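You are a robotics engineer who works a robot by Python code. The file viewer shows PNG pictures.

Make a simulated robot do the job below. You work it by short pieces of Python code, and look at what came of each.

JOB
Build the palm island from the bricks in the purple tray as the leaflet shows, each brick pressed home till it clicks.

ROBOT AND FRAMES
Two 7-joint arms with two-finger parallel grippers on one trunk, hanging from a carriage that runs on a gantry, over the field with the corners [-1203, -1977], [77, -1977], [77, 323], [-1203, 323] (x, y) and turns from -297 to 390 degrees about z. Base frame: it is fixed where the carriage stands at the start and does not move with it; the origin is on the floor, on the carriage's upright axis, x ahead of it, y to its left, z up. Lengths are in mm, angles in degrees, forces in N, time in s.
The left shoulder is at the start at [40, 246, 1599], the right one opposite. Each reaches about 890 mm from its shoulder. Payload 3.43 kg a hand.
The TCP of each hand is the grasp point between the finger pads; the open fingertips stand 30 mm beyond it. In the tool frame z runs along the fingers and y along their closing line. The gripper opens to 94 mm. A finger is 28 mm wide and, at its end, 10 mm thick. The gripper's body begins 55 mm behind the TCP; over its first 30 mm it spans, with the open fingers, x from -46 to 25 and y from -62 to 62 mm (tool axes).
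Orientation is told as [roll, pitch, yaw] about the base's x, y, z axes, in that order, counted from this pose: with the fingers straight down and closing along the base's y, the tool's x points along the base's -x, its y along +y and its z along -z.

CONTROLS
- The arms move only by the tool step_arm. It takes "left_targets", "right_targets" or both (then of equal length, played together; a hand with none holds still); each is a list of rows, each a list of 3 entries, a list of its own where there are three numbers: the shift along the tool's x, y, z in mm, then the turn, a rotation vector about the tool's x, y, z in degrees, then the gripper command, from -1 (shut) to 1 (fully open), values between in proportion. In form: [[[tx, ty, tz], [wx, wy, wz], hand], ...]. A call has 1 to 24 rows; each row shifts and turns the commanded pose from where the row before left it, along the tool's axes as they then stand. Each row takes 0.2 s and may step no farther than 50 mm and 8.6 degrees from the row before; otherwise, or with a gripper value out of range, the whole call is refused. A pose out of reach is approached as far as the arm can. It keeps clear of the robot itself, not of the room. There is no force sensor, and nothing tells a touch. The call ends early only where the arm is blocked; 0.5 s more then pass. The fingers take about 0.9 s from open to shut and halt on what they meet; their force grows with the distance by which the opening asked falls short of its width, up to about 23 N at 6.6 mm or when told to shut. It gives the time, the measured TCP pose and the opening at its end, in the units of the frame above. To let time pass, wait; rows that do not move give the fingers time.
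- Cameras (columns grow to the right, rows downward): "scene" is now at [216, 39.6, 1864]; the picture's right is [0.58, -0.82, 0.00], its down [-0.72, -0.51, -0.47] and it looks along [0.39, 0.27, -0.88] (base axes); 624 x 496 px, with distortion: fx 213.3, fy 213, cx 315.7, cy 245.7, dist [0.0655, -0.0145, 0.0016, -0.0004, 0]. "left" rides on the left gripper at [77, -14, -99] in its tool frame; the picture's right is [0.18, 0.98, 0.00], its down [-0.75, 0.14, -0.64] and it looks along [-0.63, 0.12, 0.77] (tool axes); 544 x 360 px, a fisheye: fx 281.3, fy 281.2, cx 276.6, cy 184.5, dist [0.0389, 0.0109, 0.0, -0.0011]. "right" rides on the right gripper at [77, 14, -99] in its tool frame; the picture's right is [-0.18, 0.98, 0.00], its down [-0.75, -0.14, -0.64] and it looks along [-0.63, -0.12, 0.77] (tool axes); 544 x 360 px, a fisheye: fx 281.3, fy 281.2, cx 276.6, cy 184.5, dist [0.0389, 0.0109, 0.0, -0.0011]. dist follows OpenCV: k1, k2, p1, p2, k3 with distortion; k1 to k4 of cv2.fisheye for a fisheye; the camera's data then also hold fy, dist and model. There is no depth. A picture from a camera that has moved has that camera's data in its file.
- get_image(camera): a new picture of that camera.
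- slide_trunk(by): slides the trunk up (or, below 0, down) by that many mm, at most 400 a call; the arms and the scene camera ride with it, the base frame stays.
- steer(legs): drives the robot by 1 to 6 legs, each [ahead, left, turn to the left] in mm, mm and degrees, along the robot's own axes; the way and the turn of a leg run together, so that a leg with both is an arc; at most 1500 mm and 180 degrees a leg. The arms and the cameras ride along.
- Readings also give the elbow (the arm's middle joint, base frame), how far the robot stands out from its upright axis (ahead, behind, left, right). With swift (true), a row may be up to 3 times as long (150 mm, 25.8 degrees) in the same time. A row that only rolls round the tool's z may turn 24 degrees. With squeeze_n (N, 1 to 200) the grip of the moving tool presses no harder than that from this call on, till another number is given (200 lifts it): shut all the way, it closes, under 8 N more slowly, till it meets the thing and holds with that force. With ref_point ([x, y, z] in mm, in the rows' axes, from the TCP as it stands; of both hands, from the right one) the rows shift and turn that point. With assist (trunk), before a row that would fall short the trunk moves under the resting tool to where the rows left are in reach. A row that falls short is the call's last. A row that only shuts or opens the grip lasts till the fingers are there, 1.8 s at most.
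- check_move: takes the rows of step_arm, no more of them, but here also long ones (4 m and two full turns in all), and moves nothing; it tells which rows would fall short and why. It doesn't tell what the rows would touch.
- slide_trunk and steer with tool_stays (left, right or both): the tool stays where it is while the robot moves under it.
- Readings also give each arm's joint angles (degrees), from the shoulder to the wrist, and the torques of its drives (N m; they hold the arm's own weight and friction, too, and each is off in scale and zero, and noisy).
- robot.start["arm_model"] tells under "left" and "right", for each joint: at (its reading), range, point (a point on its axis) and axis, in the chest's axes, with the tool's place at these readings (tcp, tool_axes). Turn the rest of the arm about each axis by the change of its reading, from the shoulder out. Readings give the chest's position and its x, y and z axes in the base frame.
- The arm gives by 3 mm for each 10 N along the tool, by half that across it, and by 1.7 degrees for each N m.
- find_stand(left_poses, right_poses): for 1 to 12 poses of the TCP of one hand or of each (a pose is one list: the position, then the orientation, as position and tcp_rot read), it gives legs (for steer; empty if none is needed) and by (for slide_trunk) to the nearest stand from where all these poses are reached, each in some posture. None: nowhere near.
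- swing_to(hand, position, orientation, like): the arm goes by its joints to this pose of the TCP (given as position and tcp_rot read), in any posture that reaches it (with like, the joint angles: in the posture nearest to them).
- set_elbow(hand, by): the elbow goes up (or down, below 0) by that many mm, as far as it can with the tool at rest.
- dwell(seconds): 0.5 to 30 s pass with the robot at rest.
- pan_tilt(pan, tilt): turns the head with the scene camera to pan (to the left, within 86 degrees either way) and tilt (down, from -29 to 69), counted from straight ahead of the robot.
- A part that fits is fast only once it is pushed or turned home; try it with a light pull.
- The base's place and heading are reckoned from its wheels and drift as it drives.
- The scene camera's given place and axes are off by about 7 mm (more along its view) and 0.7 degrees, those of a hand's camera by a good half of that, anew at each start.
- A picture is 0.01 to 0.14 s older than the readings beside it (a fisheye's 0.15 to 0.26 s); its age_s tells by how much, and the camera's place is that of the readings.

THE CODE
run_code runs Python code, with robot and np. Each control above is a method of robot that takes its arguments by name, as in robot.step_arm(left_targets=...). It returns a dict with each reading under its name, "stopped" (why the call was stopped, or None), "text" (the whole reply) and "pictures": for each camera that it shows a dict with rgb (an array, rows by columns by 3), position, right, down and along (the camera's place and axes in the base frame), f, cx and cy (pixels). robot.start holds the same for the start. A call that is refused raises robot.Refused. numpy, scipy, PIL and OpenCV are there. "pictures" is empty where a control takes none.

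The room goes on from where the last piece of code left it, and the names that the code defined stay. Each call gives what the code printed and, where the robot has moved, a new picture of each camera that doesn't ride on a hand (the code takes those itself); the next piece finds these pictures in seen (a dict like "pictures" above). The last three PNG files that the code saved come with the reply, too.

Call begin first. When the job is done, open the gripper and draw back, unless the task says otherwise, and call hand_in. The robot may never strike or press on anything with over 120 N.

Request:
begin()

```text
The code runs in /workdir/runs/start0.
time: 0.0
left_position: [382.6, 415.2, 1108.2]
left_tcp_rot: [0.0, -0.1, 0.0]
left_gripper_width: 93.9
left_joint angles: [-1.5, -0.8, 26.4, 102.8, -0.5, -101.1, -26.0]
left_joint torques: [8.89, 4.36, 0.0, 9.03, -0.09, -0.05, 0.0]
left_elbow: [61.5, 256.3, 1260.3]
right_position: [463.5, 2.1, 1110.9]
right_tcp_rot: [0.1, 0.0, 0.0]
right_gripper_width: 94.2
right_joint angles: [14.7, -8.6, -28.7, 80.9, -2.2, -97.8, 32.1]
right_joint torques: [15.99, -8.43, 0.18, 10.36, -0.24, 0.24, -0.08]
right_elbow: [148.7, -181.5, 1284.7]
trunk travel left (down, up): [-752.0, 29.0]
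robot x, y, heading: [2.1, 1.6, 0.2]
stands out: [516.0, 94.0, 477.0, 311.0]
chest position: [0.2, -0.6, 1598.0]
chest axes: [[1.0, 0.0, 0.0], [0.0, 1.0, 0.0], [0.0, 0.0, 1.0]]
head pan, tilt: [35.3, 61.7]
at 0 s; pictures: scene
```

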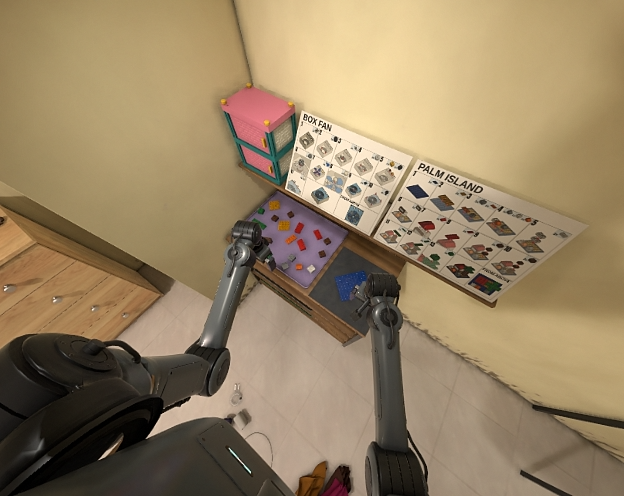

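```python
import numpy as np, cv2, json
from PIL import Image
print(robot.start.keys())
print({k:v for k,v in robot.start.items() if k not in ('pictures','text')})
def save(p,name,scale=1):
    im=Image.fromarray(p['rgb'] if isinstance(p,dict) else p)
    if scale!=1: im=im.resize((int(im.width*scale),int(im.height*scale)),Image.LANCZOS)
    im.save(name)
r=robot.get_image(camera='left'); print(r.keys()); pl=r['pictures']['left']; print({k:v for k,v in pl.items() if k!='rgb'})
pr=robot.get_image(camera='right')['pictures']['right']
save(pl,'l.png',2); save(pr,'r.png',2)
save(robot.start['pictures']['scene'],'s.png',2.5)
```

```text
dict_keys(['stopped', 'text', 'time', 'left_position', 'left_tcp_rot', 'left_gripper_width', 'left_joint angles', 'left_joint torques', 'left_elbow', 'right_position', 'right_tcp_rot', 'right_gripper_width', 'right_joint angles', 'right_joint torques', 'right_elbow', 'trunk travel left (down, up)', 'robot x, y, heading', 'stands out', 'chest position', 'chest axes', 'head pan, tilt', 'pictures', 'arm_model'])
{'stopped': None, 'time': 0.0, 'left_position': [382.6, 415.2, 1108.2], 'left_tcp_rot': [0.0, -0.1, 0.0], 'left_gripper_width': 93.9, 'left_joint angles': [-1.5, -0.8, 26.4, 102.8, -0.5, -101.1, -26.0], 'left_joint torques': [8.89, 4.36, 0.0, 9.03, -0.09, -0.05, 0.0], 'left_elbow': [61.5, 256.3, 1260.3], 'right_position': [463.5, 2.1, 1110.9], 'right_tcp_rot': [0.1, 0.0, 0.0], 'right_gripper_width': 94.2, 'right_joint angles': [14.7, -8.6, -28.7, 80.9, -2.2, -97.8, 32.1], 'right_joint torques': [15.99, -8.43, 0.18, 10.36, -0.24, 0.24, -0.08], 'right_elbow': [148.7, -181.5, 1284.7], 'trunk travel left (down, up)': [-752.0, 29.0], 'robot x, y, heading': [2.1, 1.6, 0.2], 'stands out': [516.0, 94.0, 477.0, 311.0], 'chest position': [0.2, -0.6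, 1598.0], 'chest axes': [[1.0, 0.0, 0.0], [0.0, 1.0, 0.0], [0.0, 0.0, 1.0]], 'head pan, tilt': [35.3, 61.7], 'arm_model': {'left': {'at': [-1.46, -0.83, 26.4, 102.8, -0.46, -101.12, -25.96], 'range': [[-66.0, 170.0], [-23.0, 147.0], [-147.0, 147.0], [2.0, 144.0], [-84.0, 84.0], [-115.0, 115.0], [-172.0, 172.0]], 'point': [[40.0, 173.2, 0.0], [40.0, 246.2, 0.0], [37.4, 244.7, -101.6], [59.3, 255.2, -339.6], [313.5, 381.5, -315.6], [382.4, 415.0, -300.6], [382.4, 415.0, -355.6]], 'axis': [[0.0, -1.0, 0.0], [0.9997, 0.0, -0.0256], [0.0255, 0.0144, 0.9996], [0.4449, -0.8956, 0.0016], [-0.1734, -0.0844, 0.9812], [0.4378, -0.8991, 0.0], [0.0, 0.0, 1.0]], 'slides': [False, False, False, False, False, False, False], 'tcp': [382.4, 415.0, -490.6], 'tool_axes': [[-1.0, 0.0, 0.0], [0.0, 1.0, 0.0], [0.0, 0.0, -1.0]]}, 'right': {'at': [14.68, -8.61, -28.71, 80.85, -2.25, -97.82, 32.09], 'range': [[-66.0, 170.0], [-23.0, 147.0], [-147.0, 147.0], [2.0, 144.0], [-84.0, 84.0], [-115.0, 115.0], [-172.0, 172.0]], 'point': [[40.0, -173.2, 0.0], [40.0, -246.2, 0.0], [65.5, -231.0, -97.2], [150.8, -180.6, -314.9], [397.7, -38.9, -307.4], [463.3, 2.2, -296.7], [463.3, 2.2, -351.7]], 'axis': [[0.0, -1.0, 0.0], [-0.9674, 0.0, -0.2534], [0.2505, 0.1497, -0.9565], [0.4979, -0.8672, -0.0053], [0.1154, 0.0723, -0.9907], [0.5312, -0.8472, 0.0], [0.0, 0.0, -1.0]], 'slides': [False, False, False, False, False, False, False], 'tcp': [463.3, 2.2, -486.7], 'tool_axes': [[-1.0, 0.0, 0.0], [0.0, 1.0, 0.0], [0.0, 0.0, -1.0]]}}}
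dict_keys(['stopped', 'text', 'taken', 'pictures'])
{'position': array([ 305.4,  401.3, 1207.4]), 'right': array([-1.828e-01,  9.832e-01,  7.000e-04]), 'down': array([0.7538, 0.1397, 0.6421]), 'along': array([ 0.6312,  0.1179, -0.7666]), 'f': 281.3, 'cx': 276.6, 'cy': 184.5, 'fy': 281.2, 'dist': array([ 0.0389,  0.0109,  0.    , -0.0011]), 'model': 'fisheye', 'age_s': 0.222}
at 0 s; pictures: l.png, r.png, s.png
```

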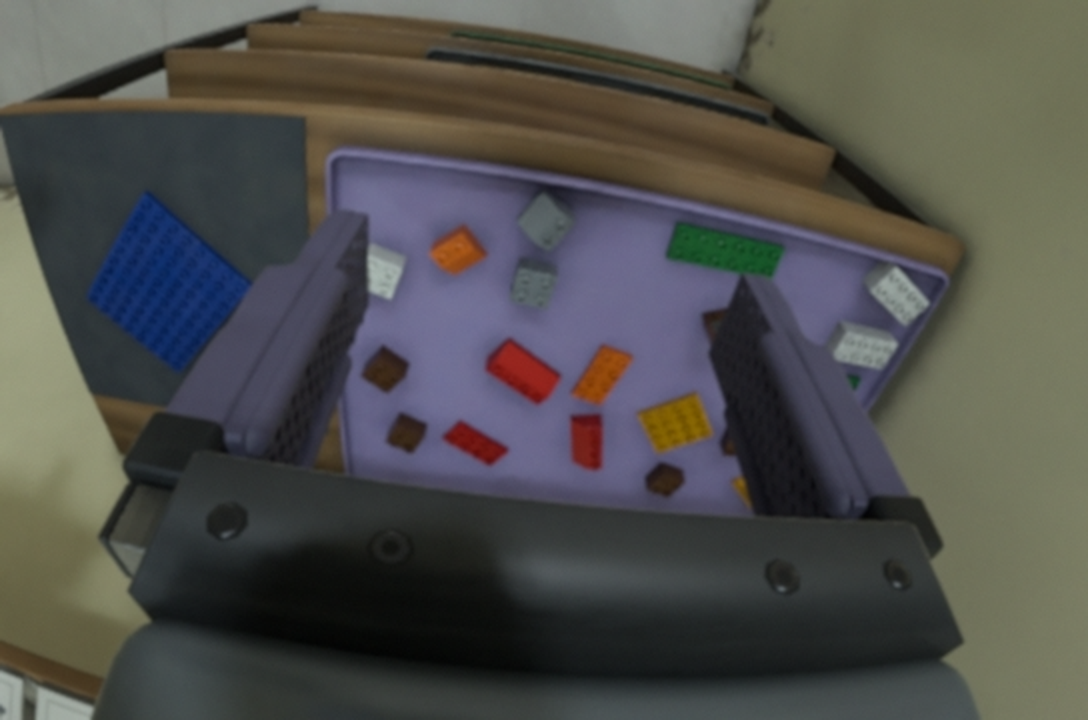

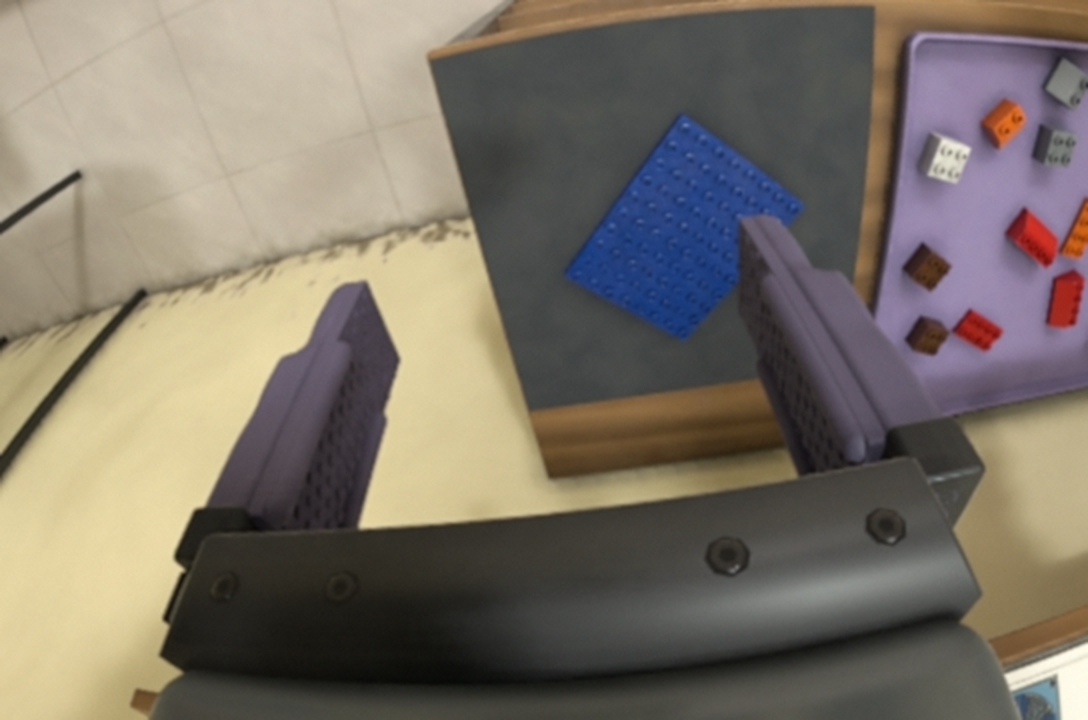

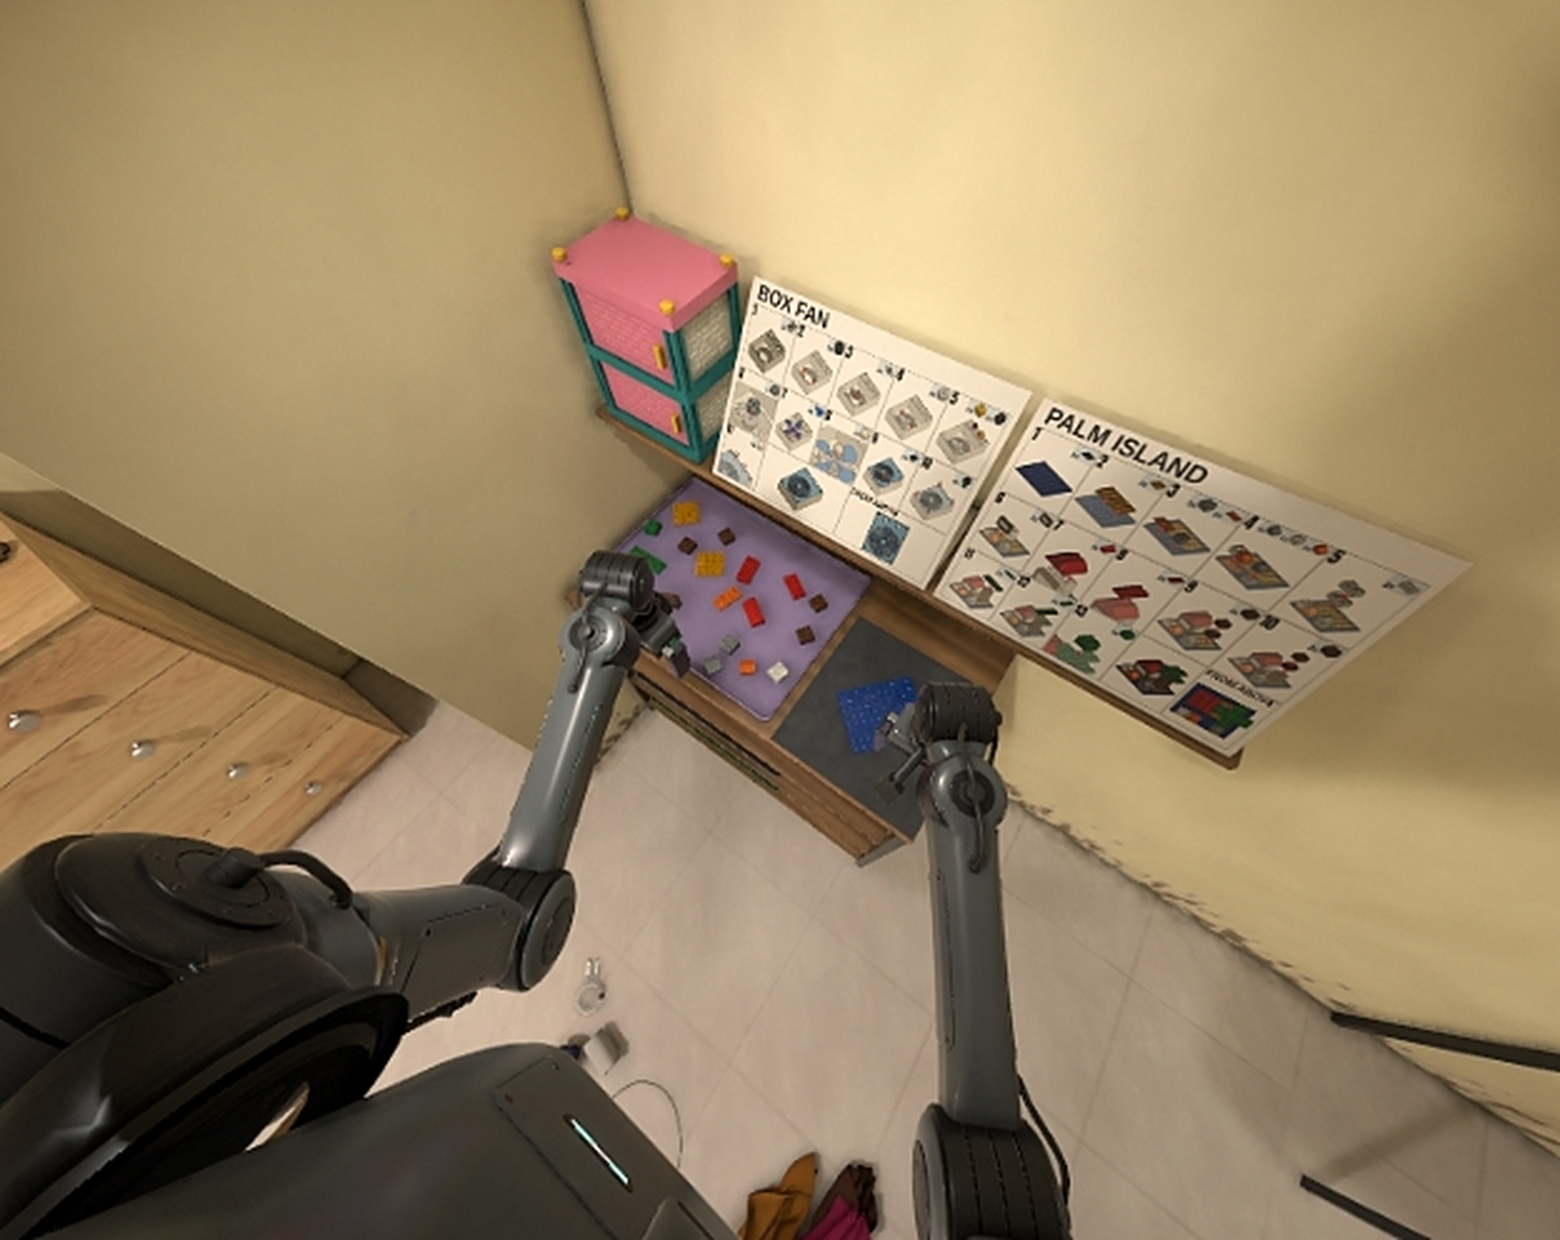

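```python
from scipy.spatial.transform import Rotation as Rot
import time
def Kof(p): return np.array([[p['f'],0,p['cx']],[0,p.get('fy',p['f']),p['cy']],[0,0,1.]])
def Rof(p): 
    M=np.array([p['right'],p['down'],p['along']],float).T
    u,s,vt=np.linalg.svd(M); return u@vt
def rays(p,uv):
    uv=np.array(uv,float).reshape(-1,1,2)
    if p.get('model')=='fisheye':
        n=cv2.fisheye.undistortPoints(uv,Kof(p),np.array(p['dist'],float)).reshape(-1,2)
    else:
        n=cv2.undistortPoints(uv,Kof(p),np.array(p['dist'],float)).reshape(-1,2)
    d=np.c_[n,np.ones(len(n))]@Rof(p).T
    return d/np.linalg.norm(d,axis=1,keepdims=True)
def proj(p,X):
    X=np.array(X,float).reshape(-1,3)
    c=(X-np.array(p['position']))@Rof(p)
    k=np.array(p['dist'],float)
    if p.get('model')=='fisheye':
        r=np.hypot(c[:,0],c[:,1]); th=np.arctan2(r,c[:,2])
        td=th*(1+k[0]*th**2+k[1]*th**4+k[2]*th**6+k[3]*th**8)
        s=td/np.maximum(r,1e-9)
        return np.c_[p['f']*c[:,0]*s+p['cx'],p['fy']*c[:,1]*s+p['cy']]
    return cv2.projectPoints(c.reshape(-1,1,3),np.zeros(3),np.zeros(3),Kof(p),k)[0].reshape(-1,2)
def onz(p,uv,z):
    d=rays(p,uv); o=np.array(p['position'])
    return o+d*((z-o[2])/d[:,2])[:,None]
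def tri(obs):
    A=np.zeros((3,3));b=np.zeros(3);L=[]
    for p,uv in obs:
        d=rays(p,[uv])[0];o=np.array(p['position']);M=np.eye(3)-np.outer(d,d);A+=M;b+=M@o;L.append((M,o))
    X=np.linalg.solve(A,b)
    return X,[float(np.linalg.norm(M@(X-o))) for M,o in L]
ps=robot.start['pictures']['scene']
print({k:v for k,v in ps.items() if k!='rgb'})
np.set_printoptions(precision=1,suppress=True)
print('plate corner',tri([(pl,(148/2,192/2)),(pr,(683/2,114/2)),(ps,(853/2.5,754/2.5))]))
print('plate corner',tri([(pl,(89/2,298/2)),(pr,(566/2,273/2))]))
print('plate corner',tri([(pl,(180/2,372/2)),(pr,(685/2,340/2)),(ps,(913/2.5,676/2.5))]))
print('orange',tri([(pl,(458/2,250/2)),(pr,(1004/2,122/2)),(ps,(747/2.5,667/2.5))]))
print('mat corner',tri([(pl,(305/2,117/2)),(pr,(874/2,7/2)),(ps,(772/2.5,739/2.5))]))
print('mat corner',tri([(pl,(2/2,117/2)),(pr,(431/2,60/2)),(ps,(912/2.5,838/2.5))]))
print('mat corner',tri([(pl,(94/2,396/2)),(pr,(530/2,411/2))]))
```

```text
{'position': array([ 216. ,   39.6, 1864. ]), 'right': array([ 0.5772, -0.8166,  0.    ]), 'down': array([-0.7187, -0.508 , -0.4747]), 'along': array([ 0.3876,  0.274 , -0.8802]), 'f': 213.3, 'cx': 315.7, 'cy': 245.7, 'fy': 213.0, 'dist': array([ 0.0655, -0.0145,  0.0016, -0.0004,  0.    ]), 'model': 'radial', 'age_s': 0.039}
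plate corner (array([500.3,  87.8, 811.4]), [1.085784449260884, 1.8344638309281216, 2.8835188248660115])
plate corner (array([618.8, -15.5, 815.4]), [2.1973644183930467, 2.1973644183930188])
plate corner (array([707.6,  73.9, 811.4]), [0.09937147324253402, 4.404704719146177, 4.479569732475844])
orange (array([522.2, 365.7, 815.9]), [0.6078863555181141, 0.5687404323591211, 0.14416991845543792])
mat corner (array([431.8, 237. , 806.1]), [1.693831090062104, 3.193385405221026, 3.269709912670012])
mat corner (array([433. , -78.4, 807.5]), [1.18290307921846, 1.6599317900470636, 1.148356326228518])
mat corner (array([777.1, -79.5, 804.8]), [3.058778288296092, 3.0587782882962085])
at 0 s; pictures: none, as the robot has not moved
```

```python
R0=np.diag([-1.,1,-1])
def Rtool(rpy): return Rot.from_euler('xyz',rpy,degrees=True).as_matrix()@R0
def rpy_of(R): return Rot.from_matrix(R@R0).as_euler('xyz',degrees=True)
S={'last':robot.start}
G={'left':1.0,'right':1.0}
CMD={}
def meas(h):
    r=S['last']; return np.array(r[h+'_position'],float),Rtool(r[h+'_tcp_rot'])
for h in ('left','right'): CMD[h]=meas(h)
def show(h=None):
    r=S['last']
    for k in ([h] if h else ['left','right']):
        print(k,r[k+'_position'],r[k+'_tcp_rot'],'w',r[k+'_gripper_width'],'q',r[k+'_joint angles'],'t',r['time'],'stopped',r['stopped'])
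def rows_to(p0,Ra,p1,Rb,g,step=40,astep=8):
    rv=Rot.from_matrix(Ra.T@Rb).as_rotvec(degrees=True)
    n=int(max(1,np.ceil(np.linalg.norm(p1-p0)/step),np.ceil(np.linalg.norm(rv)/astep)))
    rows=[];R=Ra.copy()
    for i in range(n):
        rows.append([(R.T@((p1-p0)/n)).tolist(),(rv/n).tolist(),float(g)])
        R=R@Rot.from_rotvec(rv/n,degrees=True).as_matrix()
    return rows
def move(h,pos=None,rpy=None,R=None,g=None,step=40,astep=8,extra=0,quiet=False,**kw):
    p0,Ra=CMD[h]
    p1=p0 if pos is None else np.array(pos,float)
    Rb=R if R is not None else (Ra if rpy is None else Rtool(rpy))
    if g is not None: G[h]=g
    rows=rows_to(p0,Ra,p1,Rb,G[h],step,astep)+[[[0,0,0],[0,0,0],float(G[h])]]*extra
    ok=True
    for i in range(0,len(rows),24):
        r=robot.step_arm(**{h+'_targets':rows[i:i+24]},**kw); S['last']=r
        if r['stopped']:
            ok=False;print('STOPPED',r['stopped']);break
    CMD[h]=(p1,Rb) if ok else meas(h)
    if not quiet: show(h)
    return ok
def pic(h):
    p=robot.get_image(camera=h)['pictures'][h]
    if h in CMD:
        p['tcp'],p['Rt']=meas(h); p['hand']=h; p['w']=S['last'][h+'_gripper_width']
    return p
move('right',[500,0,1200],[0,-50,0])
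print(S['last']['text'])
p1=pic('right'); Image.fromarray(p1['rgb'][::-1,::-1]).resize((1088,720),Image.LANCZOS).save('r.png')
```

```text
right [498.6, 0.7, 1201.1] [0.2, -50.0, -0.1] w 94.2 q [46.3, 22.0, -92.5, 102.4, 26.1, -79.5, 66.7] t 1.9 stopped None
time: 1.9
left_position: [382.4, 415.2, 1108.0]
left_tcp_rot: [0.0, -0.1, 0.0]
left_gripper_width: 93.9
left_joint angles: [-1.5, -0.8, 26.4, 102.8, -0.5, -101.1, -25.9]
left_joint torques: [8.66, 4.37, 0.18, 9.22, -0.08, -0.11, -0.02]
left_elbow: [61.5, 256.3, 1260.3]
right_position: [498.6, 0.7, 1201.1]
right_tcp_rot: [0.2, -50.0, -0.1]
right_gripper_width: 94.2
right_joint angles: [46.3, 22.0, -92.5, 102.4, 26.1, -79.5, 66.7]
right_joint torques: [17.63, -3.02, 8.51, 6.64, 0.61, 0.52, -0.08]
right_elbow: [274.3, -345.3, 1371.4]
right joints allow a turn about the tool's z of: [190.0, -360.0]
trunk travel left (down, up): [-752.0, 29.0]
robot x, y, heading: [2.1, 1.6, 0.2]
stands out: [530.0, 94.0, 477.0, 404.0]
chest position: [0.1, -0.5, 1597.9]
chest axes: [[1.0, -0.0001, -0.0002], [0.0001, 1.0, 0.0001], [0.0002, -0.0001, 1.0]]
head pan, tilt: [35.3, 61.7]
at 2 s; pictures: scene, r.png
```

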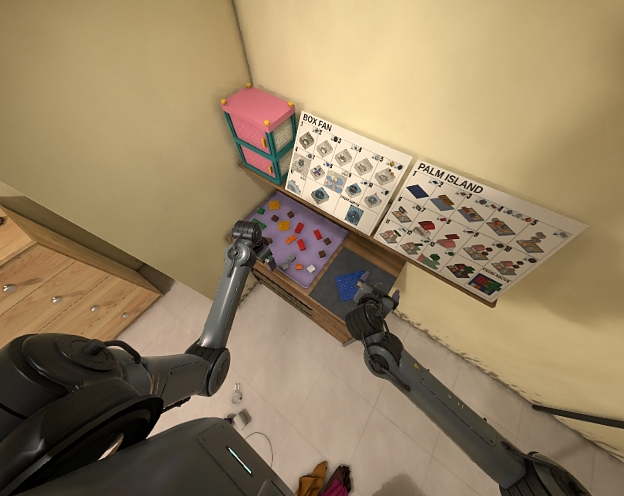

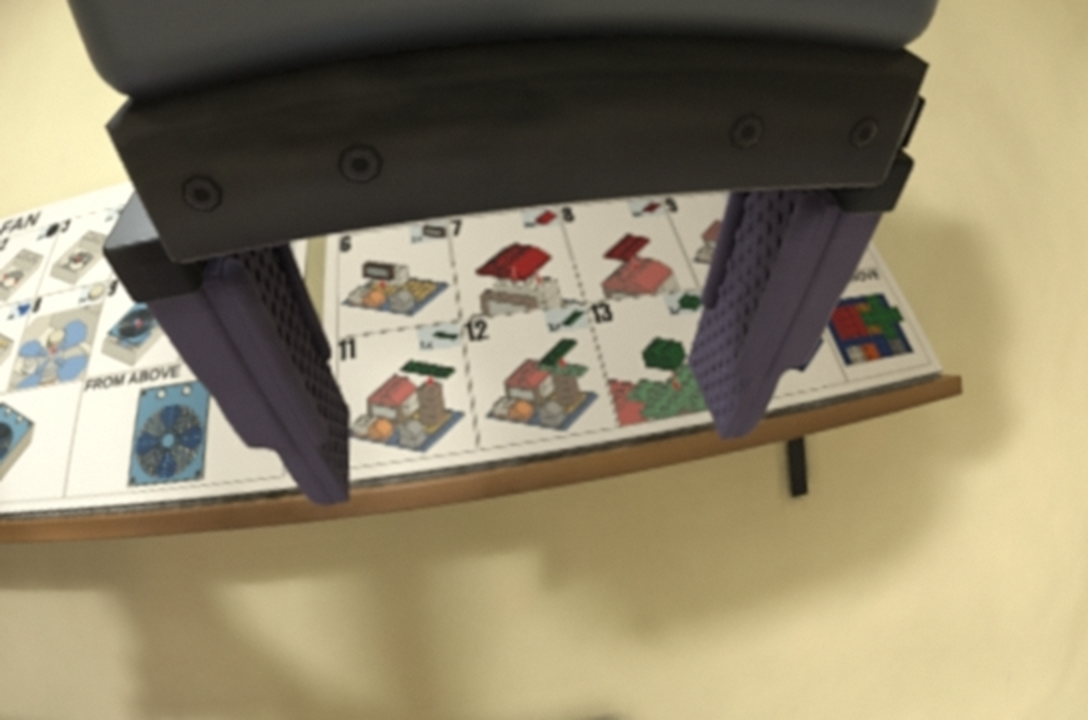

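```python
def fl(u,v): return (543-u/2,359-v/2)
print('BR',tri([(p1,fl(938,375)),(ps,(1228/2.5,755/2.5))]))
print('6',tri([(p1,fl(346,244)),(ps,(1000/2.5,500/2.5))]))
print('11',tri([(p1,fl(347,349)),(ps,(969/2.5,555/2.5))]))
print('13',tri([(p1,fl(601,313)),(ps,(1082/2.5,610/2.5))]))
print('8',tri([(p1,fl(567,214)),(ps,(1123/2.5,557/2.5))]))
print('above',tri([(p1,fl(868,328)),(ps,(1213/2.5,712/2.5))]))
print('shelf corner',tri([(p1,fl(961,377)),(ps,(1240/2.5,766/2.5))]))
```

```text
BR (array([ 694.1, -324.5, 1140.3]), [1.7409647637352228, 1.7409647637354173])
6 (array([ 772.8,   87.6, 1296.9]), [2.3797510641710358, 2.3797510641711117])
11 (array([ 728.9,   86.6, 1220.2]), [2.797314394420639, 2.797314394420716])
13 (array([ 734.5,  -78.4, 1220.1]), [1.4281660153885705, 1.4281660153886533])
8 (array([ 773.9,  -75.4, 1297.9]), [2.5668784203415114, 2.566878420341504])
above (array([ 712.5, -273.9, 1183.2]), [1.1357989246356024, 1.135798924635772])
shelf corner (array([ 689.3, -343.2, 1136. ]), [3.6031212907212353, 3.603121290721262])
at 2 s; pictures: none, as the robot has not moved
```

```python
LO=np.array([732.,0,1220.]); LU=np.array([0.48,0,0.877]); LU/=np.linalg.norm(LU); LN=np.array([-LU[2],0,LU[0]]); LR=np.array([0,-1.,0])
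CAMOFF={'right':np.array([77,14,-99.]),'left':np.array([77,-14,-99.])}
def leafpose(y,v,dist,pitch=-41):
    R=Rtool([0,pitch,0]); c=LO+LU*v+np.array([0,y,0])+LN*dist
    return c-R@CAMOFF['right'],R
def rect(p,y0,y1,v0,v1,s=6,interp=cv2.INTER_CUBIC):
    ys=np.arange(y0,y1,-1/s); vs=np.arange(v0,v1,-1/s)
    Y,V=np.meshgrid(ys,vs)
    X=LO+V[...,None]*LU+Y[...,None]*np.array([0,1.,0])
    uv=proj(p,X.reshape(-1,3)).reshape(*Y.shape,2).astype(np.float32)
    return cv2.remap(p['rgb'],uv[...,0],uv[...,1],interp)
P,R=leafpose(-30,140,240); print(P)
move('right',[600,-30,1400],R=R)
move('right',P,R=R,extra=2)
p2=pic('right'); Image.fromarray(p2['rgb'][::-1,::-1]).resize((1088,720),Image.LANCZOS).save('r.png')
save(rect(p2,110,-200,230,0,4),'rect.png')
```

```text
[ 711.7  -44.  1433.8]
right [600.1, -31.9, 1399.7] [0.1, -41.0, 0.1] w 94.2 q [37.4, 3.6, -38.0, 102.1, 5.6, -97.1, 32.5] t 3.6 stopped None
right [713.1, -42.7, 1436.6] [0.2, -41.2, 0.0] w 94.2 q [49.8, -4.6, -26.8, 77.6, 2.5, -87.5, 24.6] t 4.9 stopped None
at 5 s; pictures: scene, r.png, rect.png
```

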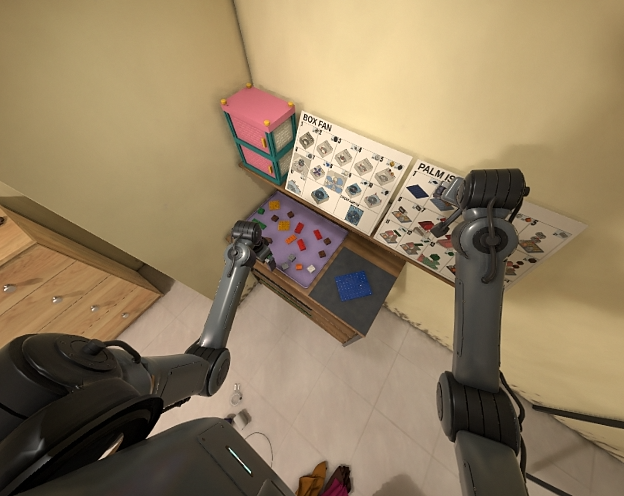

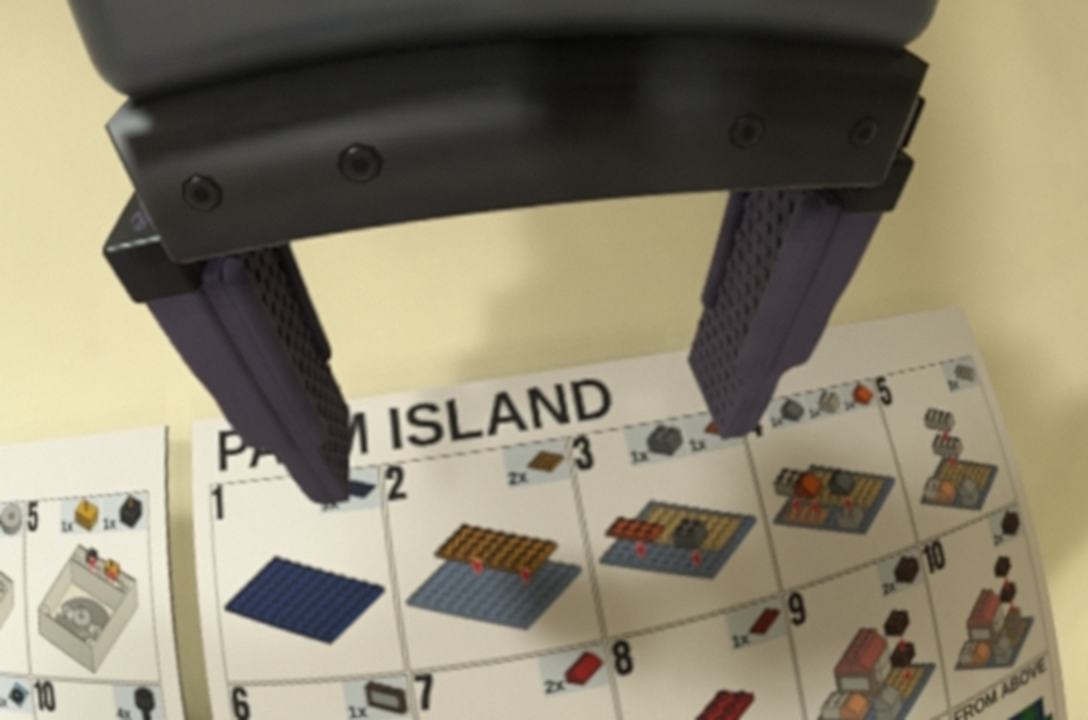

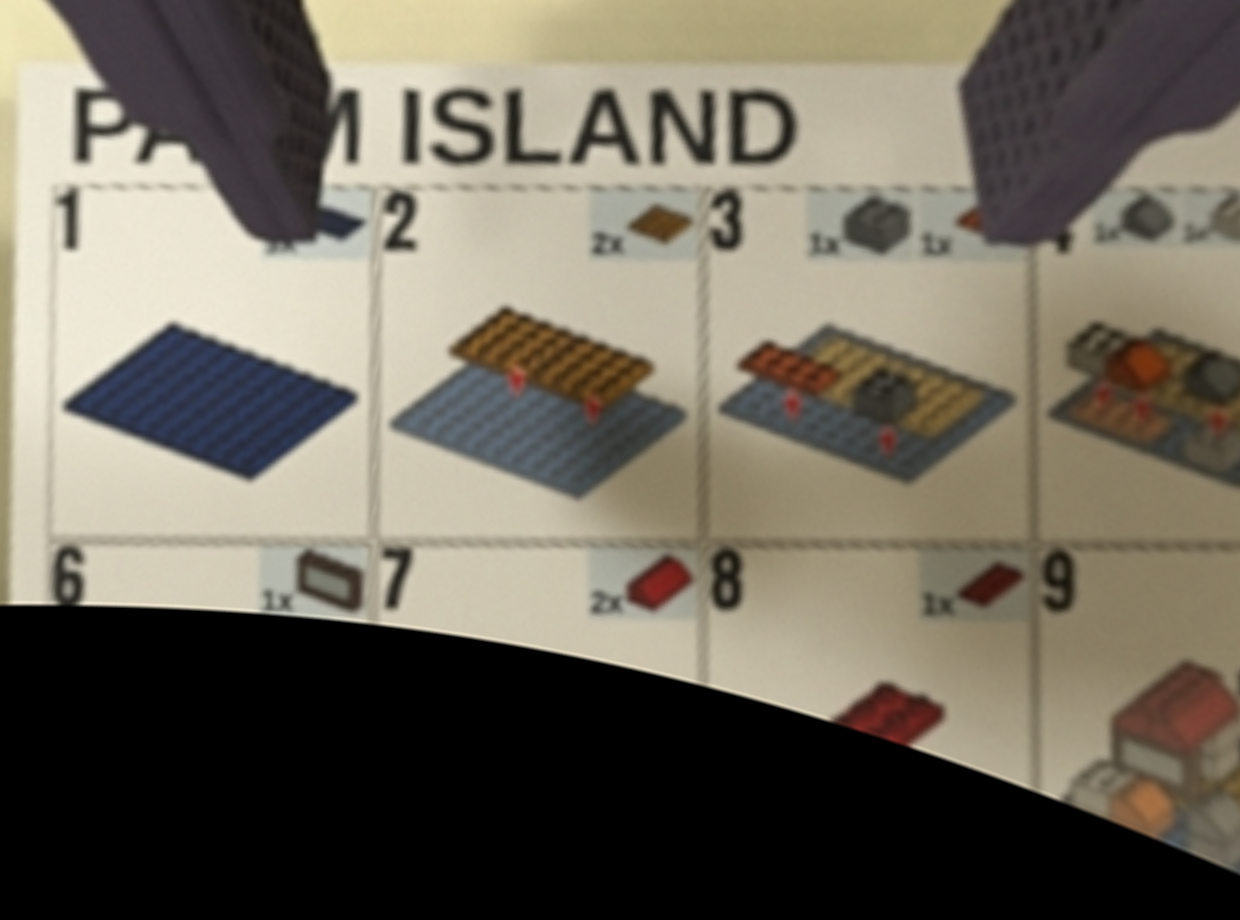

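```python
pts=[]
for n,obs in {'6':[(p1,fl(346,244)),(ps,(1000/2.5,500/2.5)),(p2,fl(241,704))],
 '7':[(p1,fl(456,229)),(p2,fl(425,690))],
 '8':[(p1,fl(567,214)),(ps,(1123/2.5,557/2.5)),(p2,fl(623,658))],
 '9':[(p1,fl(672,206)),(p2,fl(797,609))],
 'TR':[(ps,(1472/2.5,565/2.5)),(p2,fl(961,309))],
 'TL':[(ps,(1044/2.5,399/2.5)),(p2,fl(193,422))],
 '1':[(ps,(1036/2.5,434/2.5)),(p2,fl(219,502))],
 '3':[(ps,(1173/2.5,490/2.5)),(p2,fl(584,454))],
 '5':[(ps,(1338/2.5,555/2.5)),(p2,fl(885,392))],
 }.items():
    X,e=tri(obs);print(n,X,np.round(e,1),'n',round((X-LO)@LN,1),'v',round((X-LO)@LU,1))
```

```text
6 [ 771.    88.4 1297.4] [1.6 3.5 2.3] n 2.9 v 86.7
7 [ 772.4   10.  1296.1] [0.5 0.5] n 1.1 v 86.2
8 [ 772.   -74.  1297.2] [1.6 4.1 2.9] n 1.9 v 86.9
9 [ 770.4 -154.2 1295.5] [0.6 0.6] n 2.6 v 84.7
TR [ 839.3 -323.8 1405.8] [2.7 2.7] n -4.9 v 214.5
TL [ 833.6  102.1 1408.8] [2. 2.] n 1.5 v 214.4
1 [ 814.5   89.3 1375.9] [2.2 2.2] n 2.5 v 176.3
3 [ 830.9  -76.2 1366.7] [1. 1.] n -16.3 v 176.2
5 [ 824.5 -242.  1371.3] [3.3 3.3] n -8.5 v 177.1
at 5 s; pictures: none, as the robot has not moved
```

```python
LO=LO+LN*2
LP={}
t0=time.time()
def sweep(v,ys,dist=176,pitch=-45):
    out=[]
    for y in ys:
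        P,R=leafpose(y,v,dist,pitch)
        ok=move('right',P,R=R,extra=2,quiet=True)
        if not ok: show('right');break
        out.append(pic('right'))
    return out
P,R=leafpose(50,135,176,-45)
p0,Ra=CMD['right']
print(robot.check_move(right_targets=rows_to(p0,Ra,P,R,1))['text'])
LP[1]=sweep(135,np.arange(50,-290,-20.5))
show('right');print(time.time()-t0,len(LP[1]))
save(rect(LP[1][4],20,-80,185,80,10),'a.png')
save(rect(LP[1][8],-62,-162,185,80,10),'b.png')
save(rect(LP[1][12],-144,-244,185,80,10),'c.png')
```

```text
every row is in reach
right [763.1, -291.5, 1410.3] [-0.2, -44.8, 0.1] w 94.2 q [46.3, 4.0, 5.1, 74.4, -15.2, -75.7, 9.4] t 18.0 stopped None
28.786394357681274 17
at 18 s; pictures: scene, a.png, b.png, c.png
```

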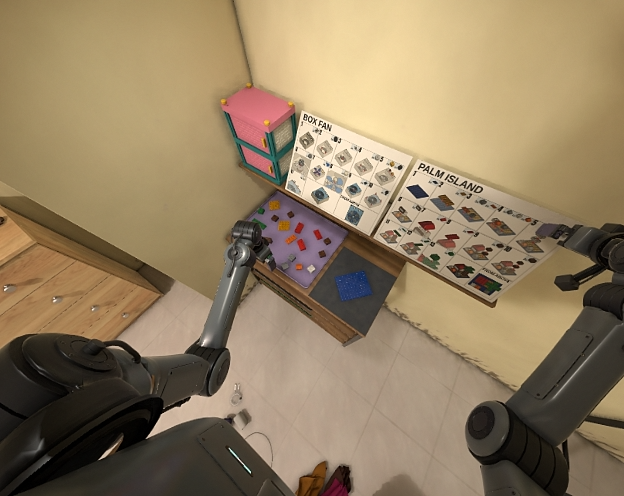

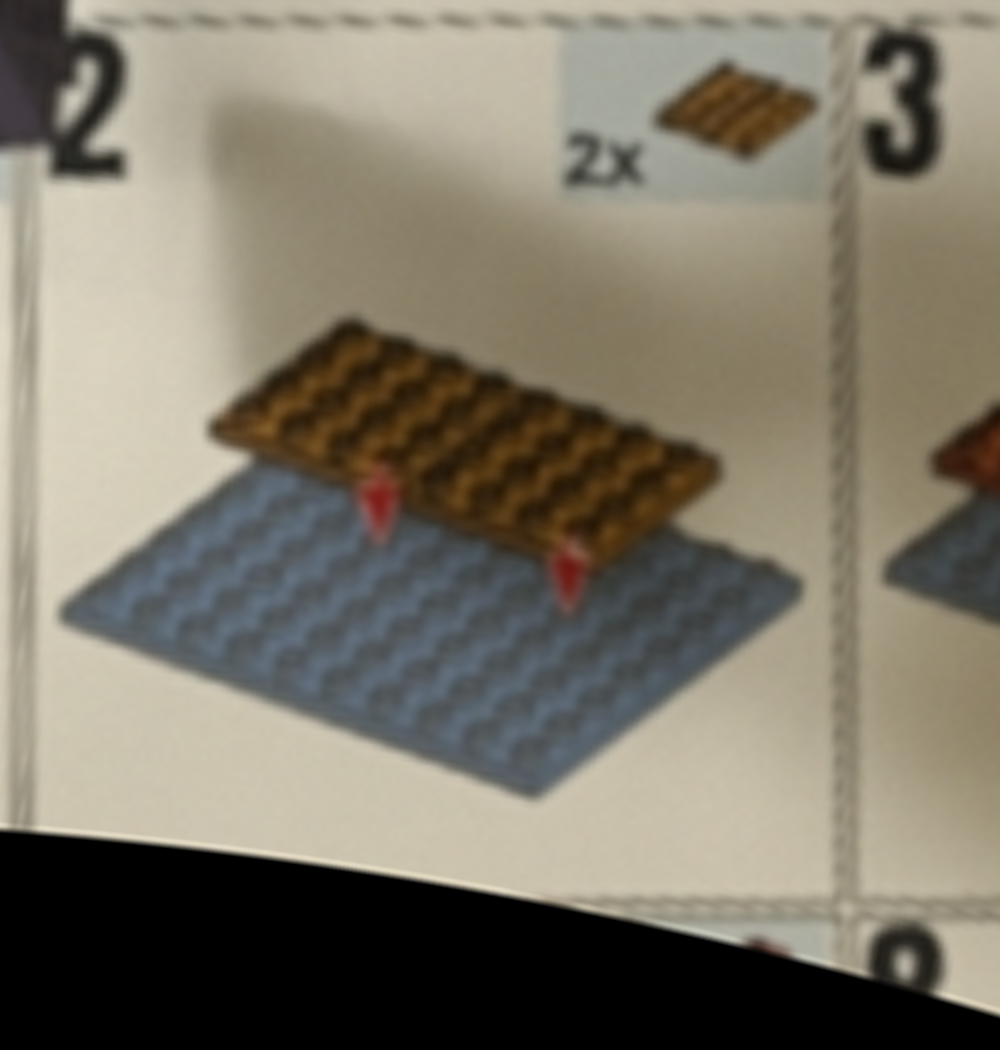

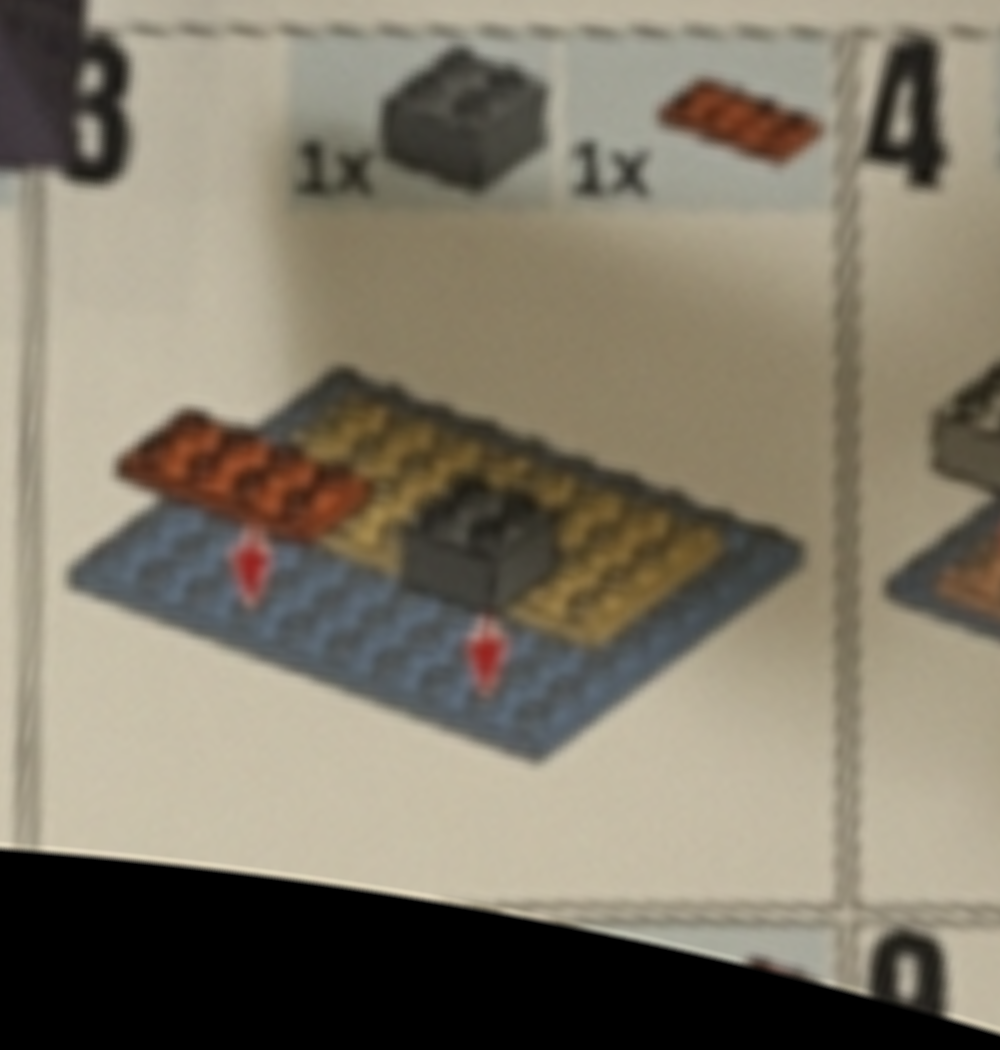

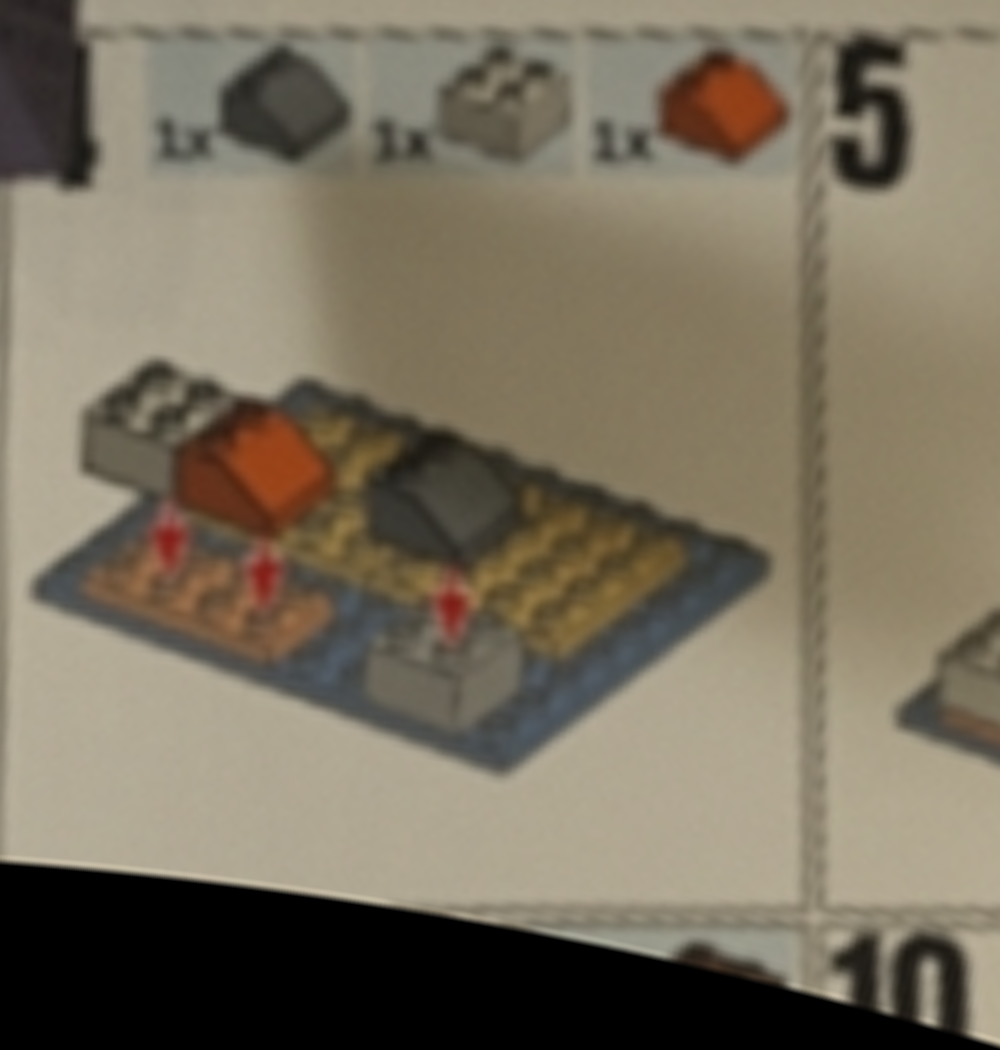

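```python
LP[2]=sweep(43,np.arange(-278,55,20.5),pitch=-43)
LP[3]=sweep(-45,np.arange(50,-290,-20.5),pitch=-43)
show('right')
P,R=leafpose(-278,-45,300,-43); move('right',P,R=R)
def fuse(ps_,yc,vc,W=92,H=100,s=10,iters=40,sig=0.75,lam=0.02):
    # registration + simple multi-frame deconvolution
    ys=np.arange(yc+W/2,yc-W/2,-1/s); vs=np.arange(vc+H/2,vc-H/2,-1/s)
    Y,V=np.meshgrid(ys,vs); X=(LO+V[...,None]*LU+Y[...,None]*np.array([0,1.,0])).reshape(-1,3)
    ims=[]
    for p in ps_:
        uv=proj(p,X).reshape(*Y.shape,2).astype(np.float32)
        im=cv2.remap(p['rgb'].astype(np.float32),uv[...,0],uv[...,1],cv2.INTER_LANCZOS4,borderMode=cv2.BORDER_REPLICATE)
        m=cv2.remap(VALID,uv[...,0],uv[...,1],cv2.INTER_LINEAR)
        ims.append((im,m))
    def hp(im):
        g=np.log(np.maximum(im.mean(2),1)+10); return (g-cv2.GaussianBlur(g,(0,0),25)).astype(np.float32)
    ref=hp(ims[0][0]);acc=0;wsum=0
    for k,(im,m) in enumerate(ims):
        Hm=np.eye(3,dtype=np.float32)
        if k:
            try:
                sh,_=cv2.phaseCorrelate(ref*ims[0][1],hp(im)*m); 
                if max(map(abs,sh))<40: Hm[0,2],Hm[1,2]=sh
                cc,Hm=cv2.findTransformECC(ref,hp(im),Hm,cv2.MOTION_HOMOGRAPHY,(3,60,1e-5),(m>.99).astype(np.uint8),5)
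                if cc<0.7: continue
            except Exception as e: continue
        f=cv2.INTER_LINEAR|cv2.WARP_INVERSE_MAP
        im=cv2.warpPerspective(im,Hm,im.shape[1::-1],flags=f);m=cv2.warpPerspective(m,Hm,m.shape[::-1],flags=f)
        m=cv2.GaussianBlur(cv2.erode(m,np.ones((31,31))),(0,0),8)+(1e-3 if k==0 else 0)
        acc=acc+im*m[...,None];wsum=wsum+m
    A=acc/wsum[...,None]
    return A
VALID=np.zeros((360,544),np.uint8)
poly=np.array([fl(*q) for q in [(0,720),(0,330),(150,330),(290,520),(370,520),(365,380),(310,250),(690,205),(675,360),(720,455),(780,450),(900,260),(1087,260),(1087,720)]],np.int32)
cv2.fillPoly(VALID,[poly],1); VALID=VALID.astype(np.float32)
def deconv(A,sg=6.5,n=40):
    A=np.maximum(A,1).astype(np.float32); E=A.copy()
    for i in range(n):
        E*=cv2.GaussianBlur(A/np.maximum(cv2.GaussianBlur(E,(0,0),sg),1),(0,0),sg)
    return E
def tone(E,gam=0.75):
    w=np.percentile(E.reshape(-1,3),85,axis=0); return (np.clip(E/w*0.9,0,1)**gam*255).astype(np.uint8)
YC=[50,-32,-114,-196,-278];VC=[130,41,-47]
PAN={}
def panel(n):
    r,c=divmod(n-1,5); L=LP[r+1]
    L=sorted(L,key=lambda p:abs(p['position'][1]-YC[c]))[:5]
    A=fuse(L,YC[c],VC[r]); PAN[n]=tone(deconv(A)); save(PAN[n],f'p{n}.png')
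for n in (2,3,4): panel(n)
```

```text
right [676.8, -293.8, 1247.9] [0.3, -43.2, -0.2] w 94.2 q [22.9, 8.5, 2.5, 85.8, -20.8, -64.3, 19.6] t 44.4 stopped None
right [569.7, -291.5, 1308.4] [-0.4, -42.9, 0.1] w 94.2 q [12.0, -4.0, 16.5, 113.8, -34.8, -81.4, 18.2] t 45.6 stopped None
at 46 s; pictures: scene, p2.png, p3.png, p4.png
```

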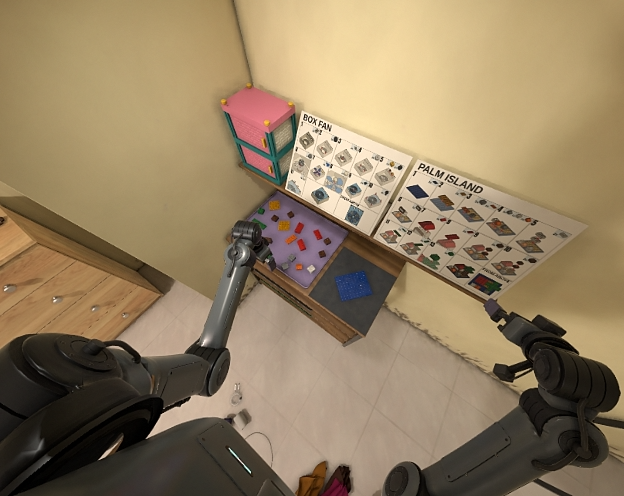

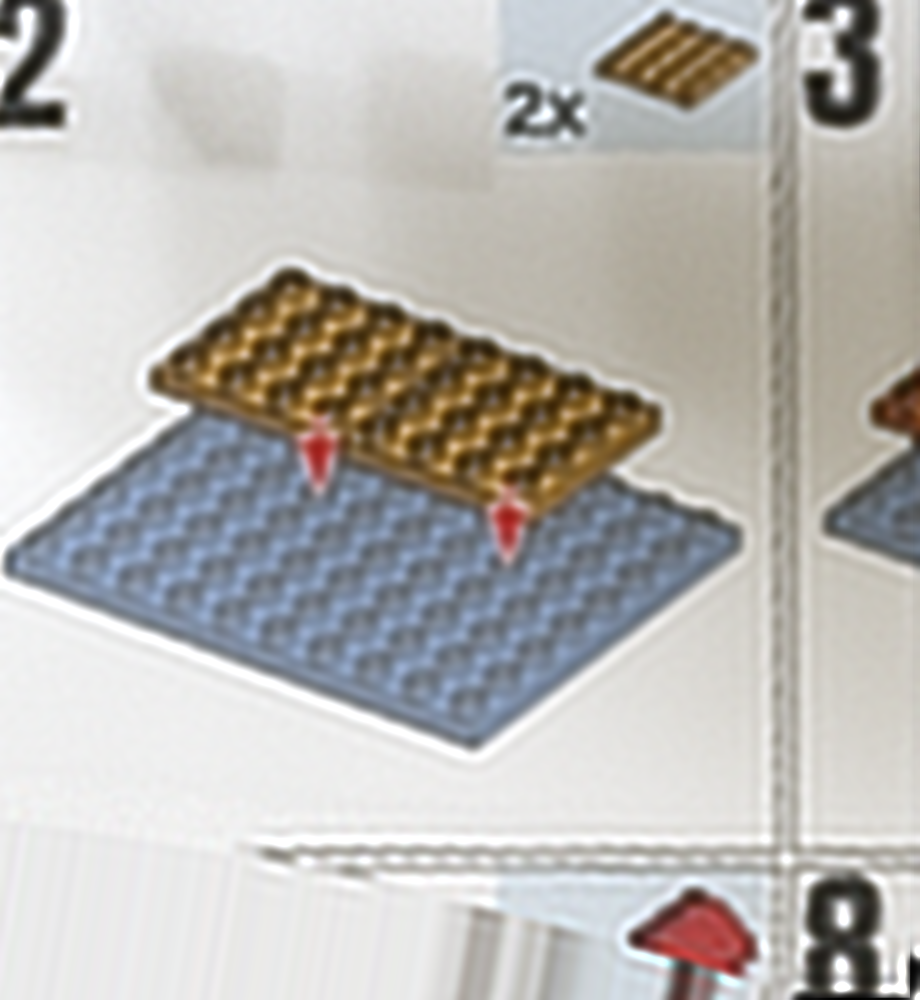

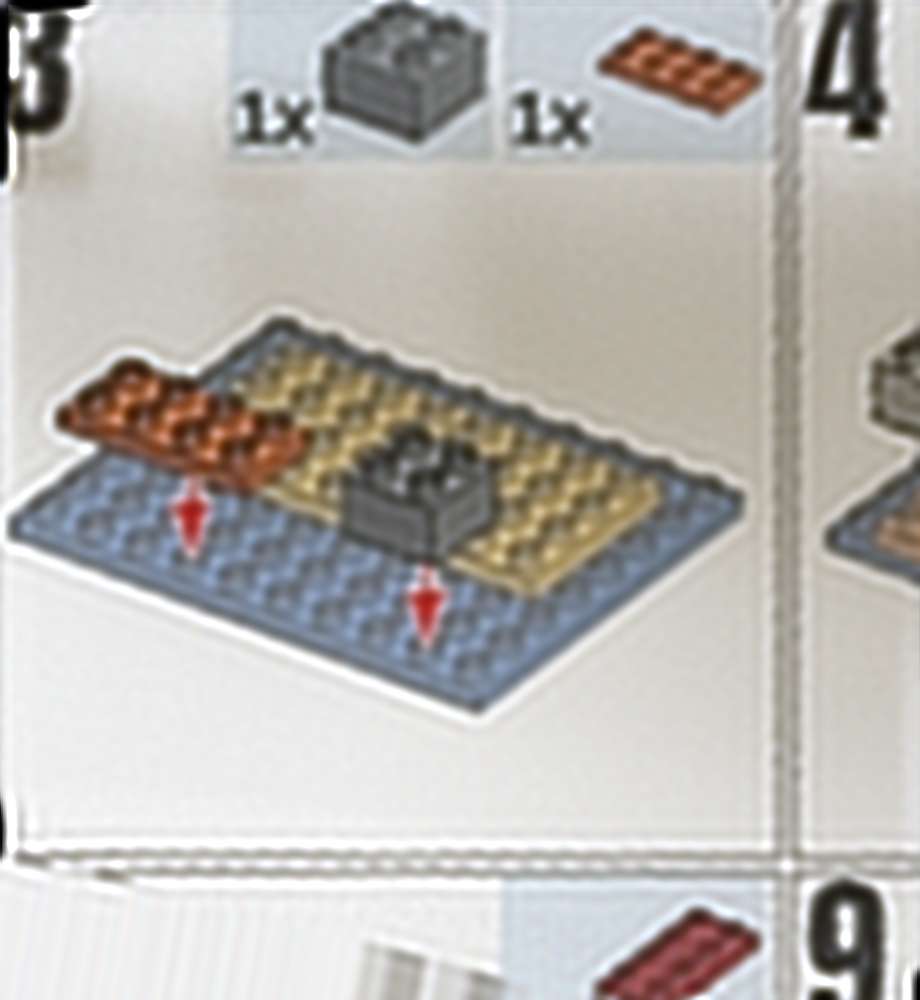

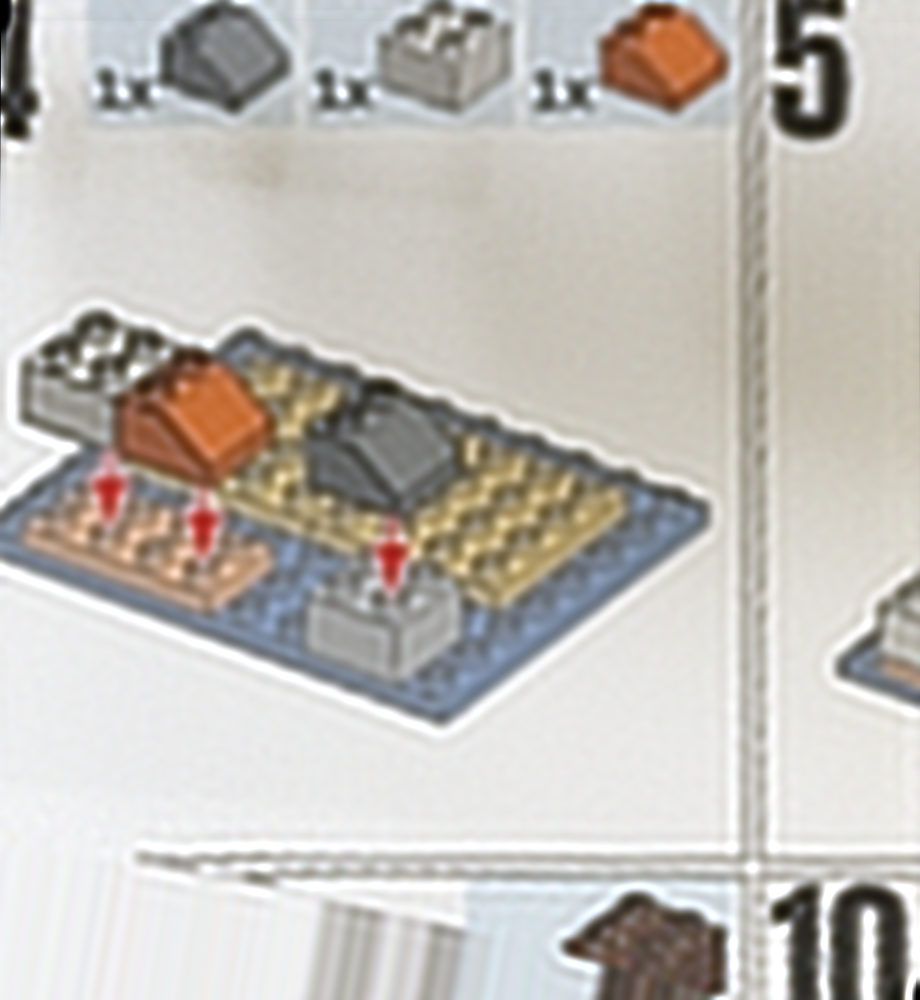

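```python
YC=[52,-29,-111,-193,-275];VC=[135,46,-42]
for n in (5,6,7): panel(n)
```

```text
at 46 s; pictures: p5.png, p6.png, p7.png
```

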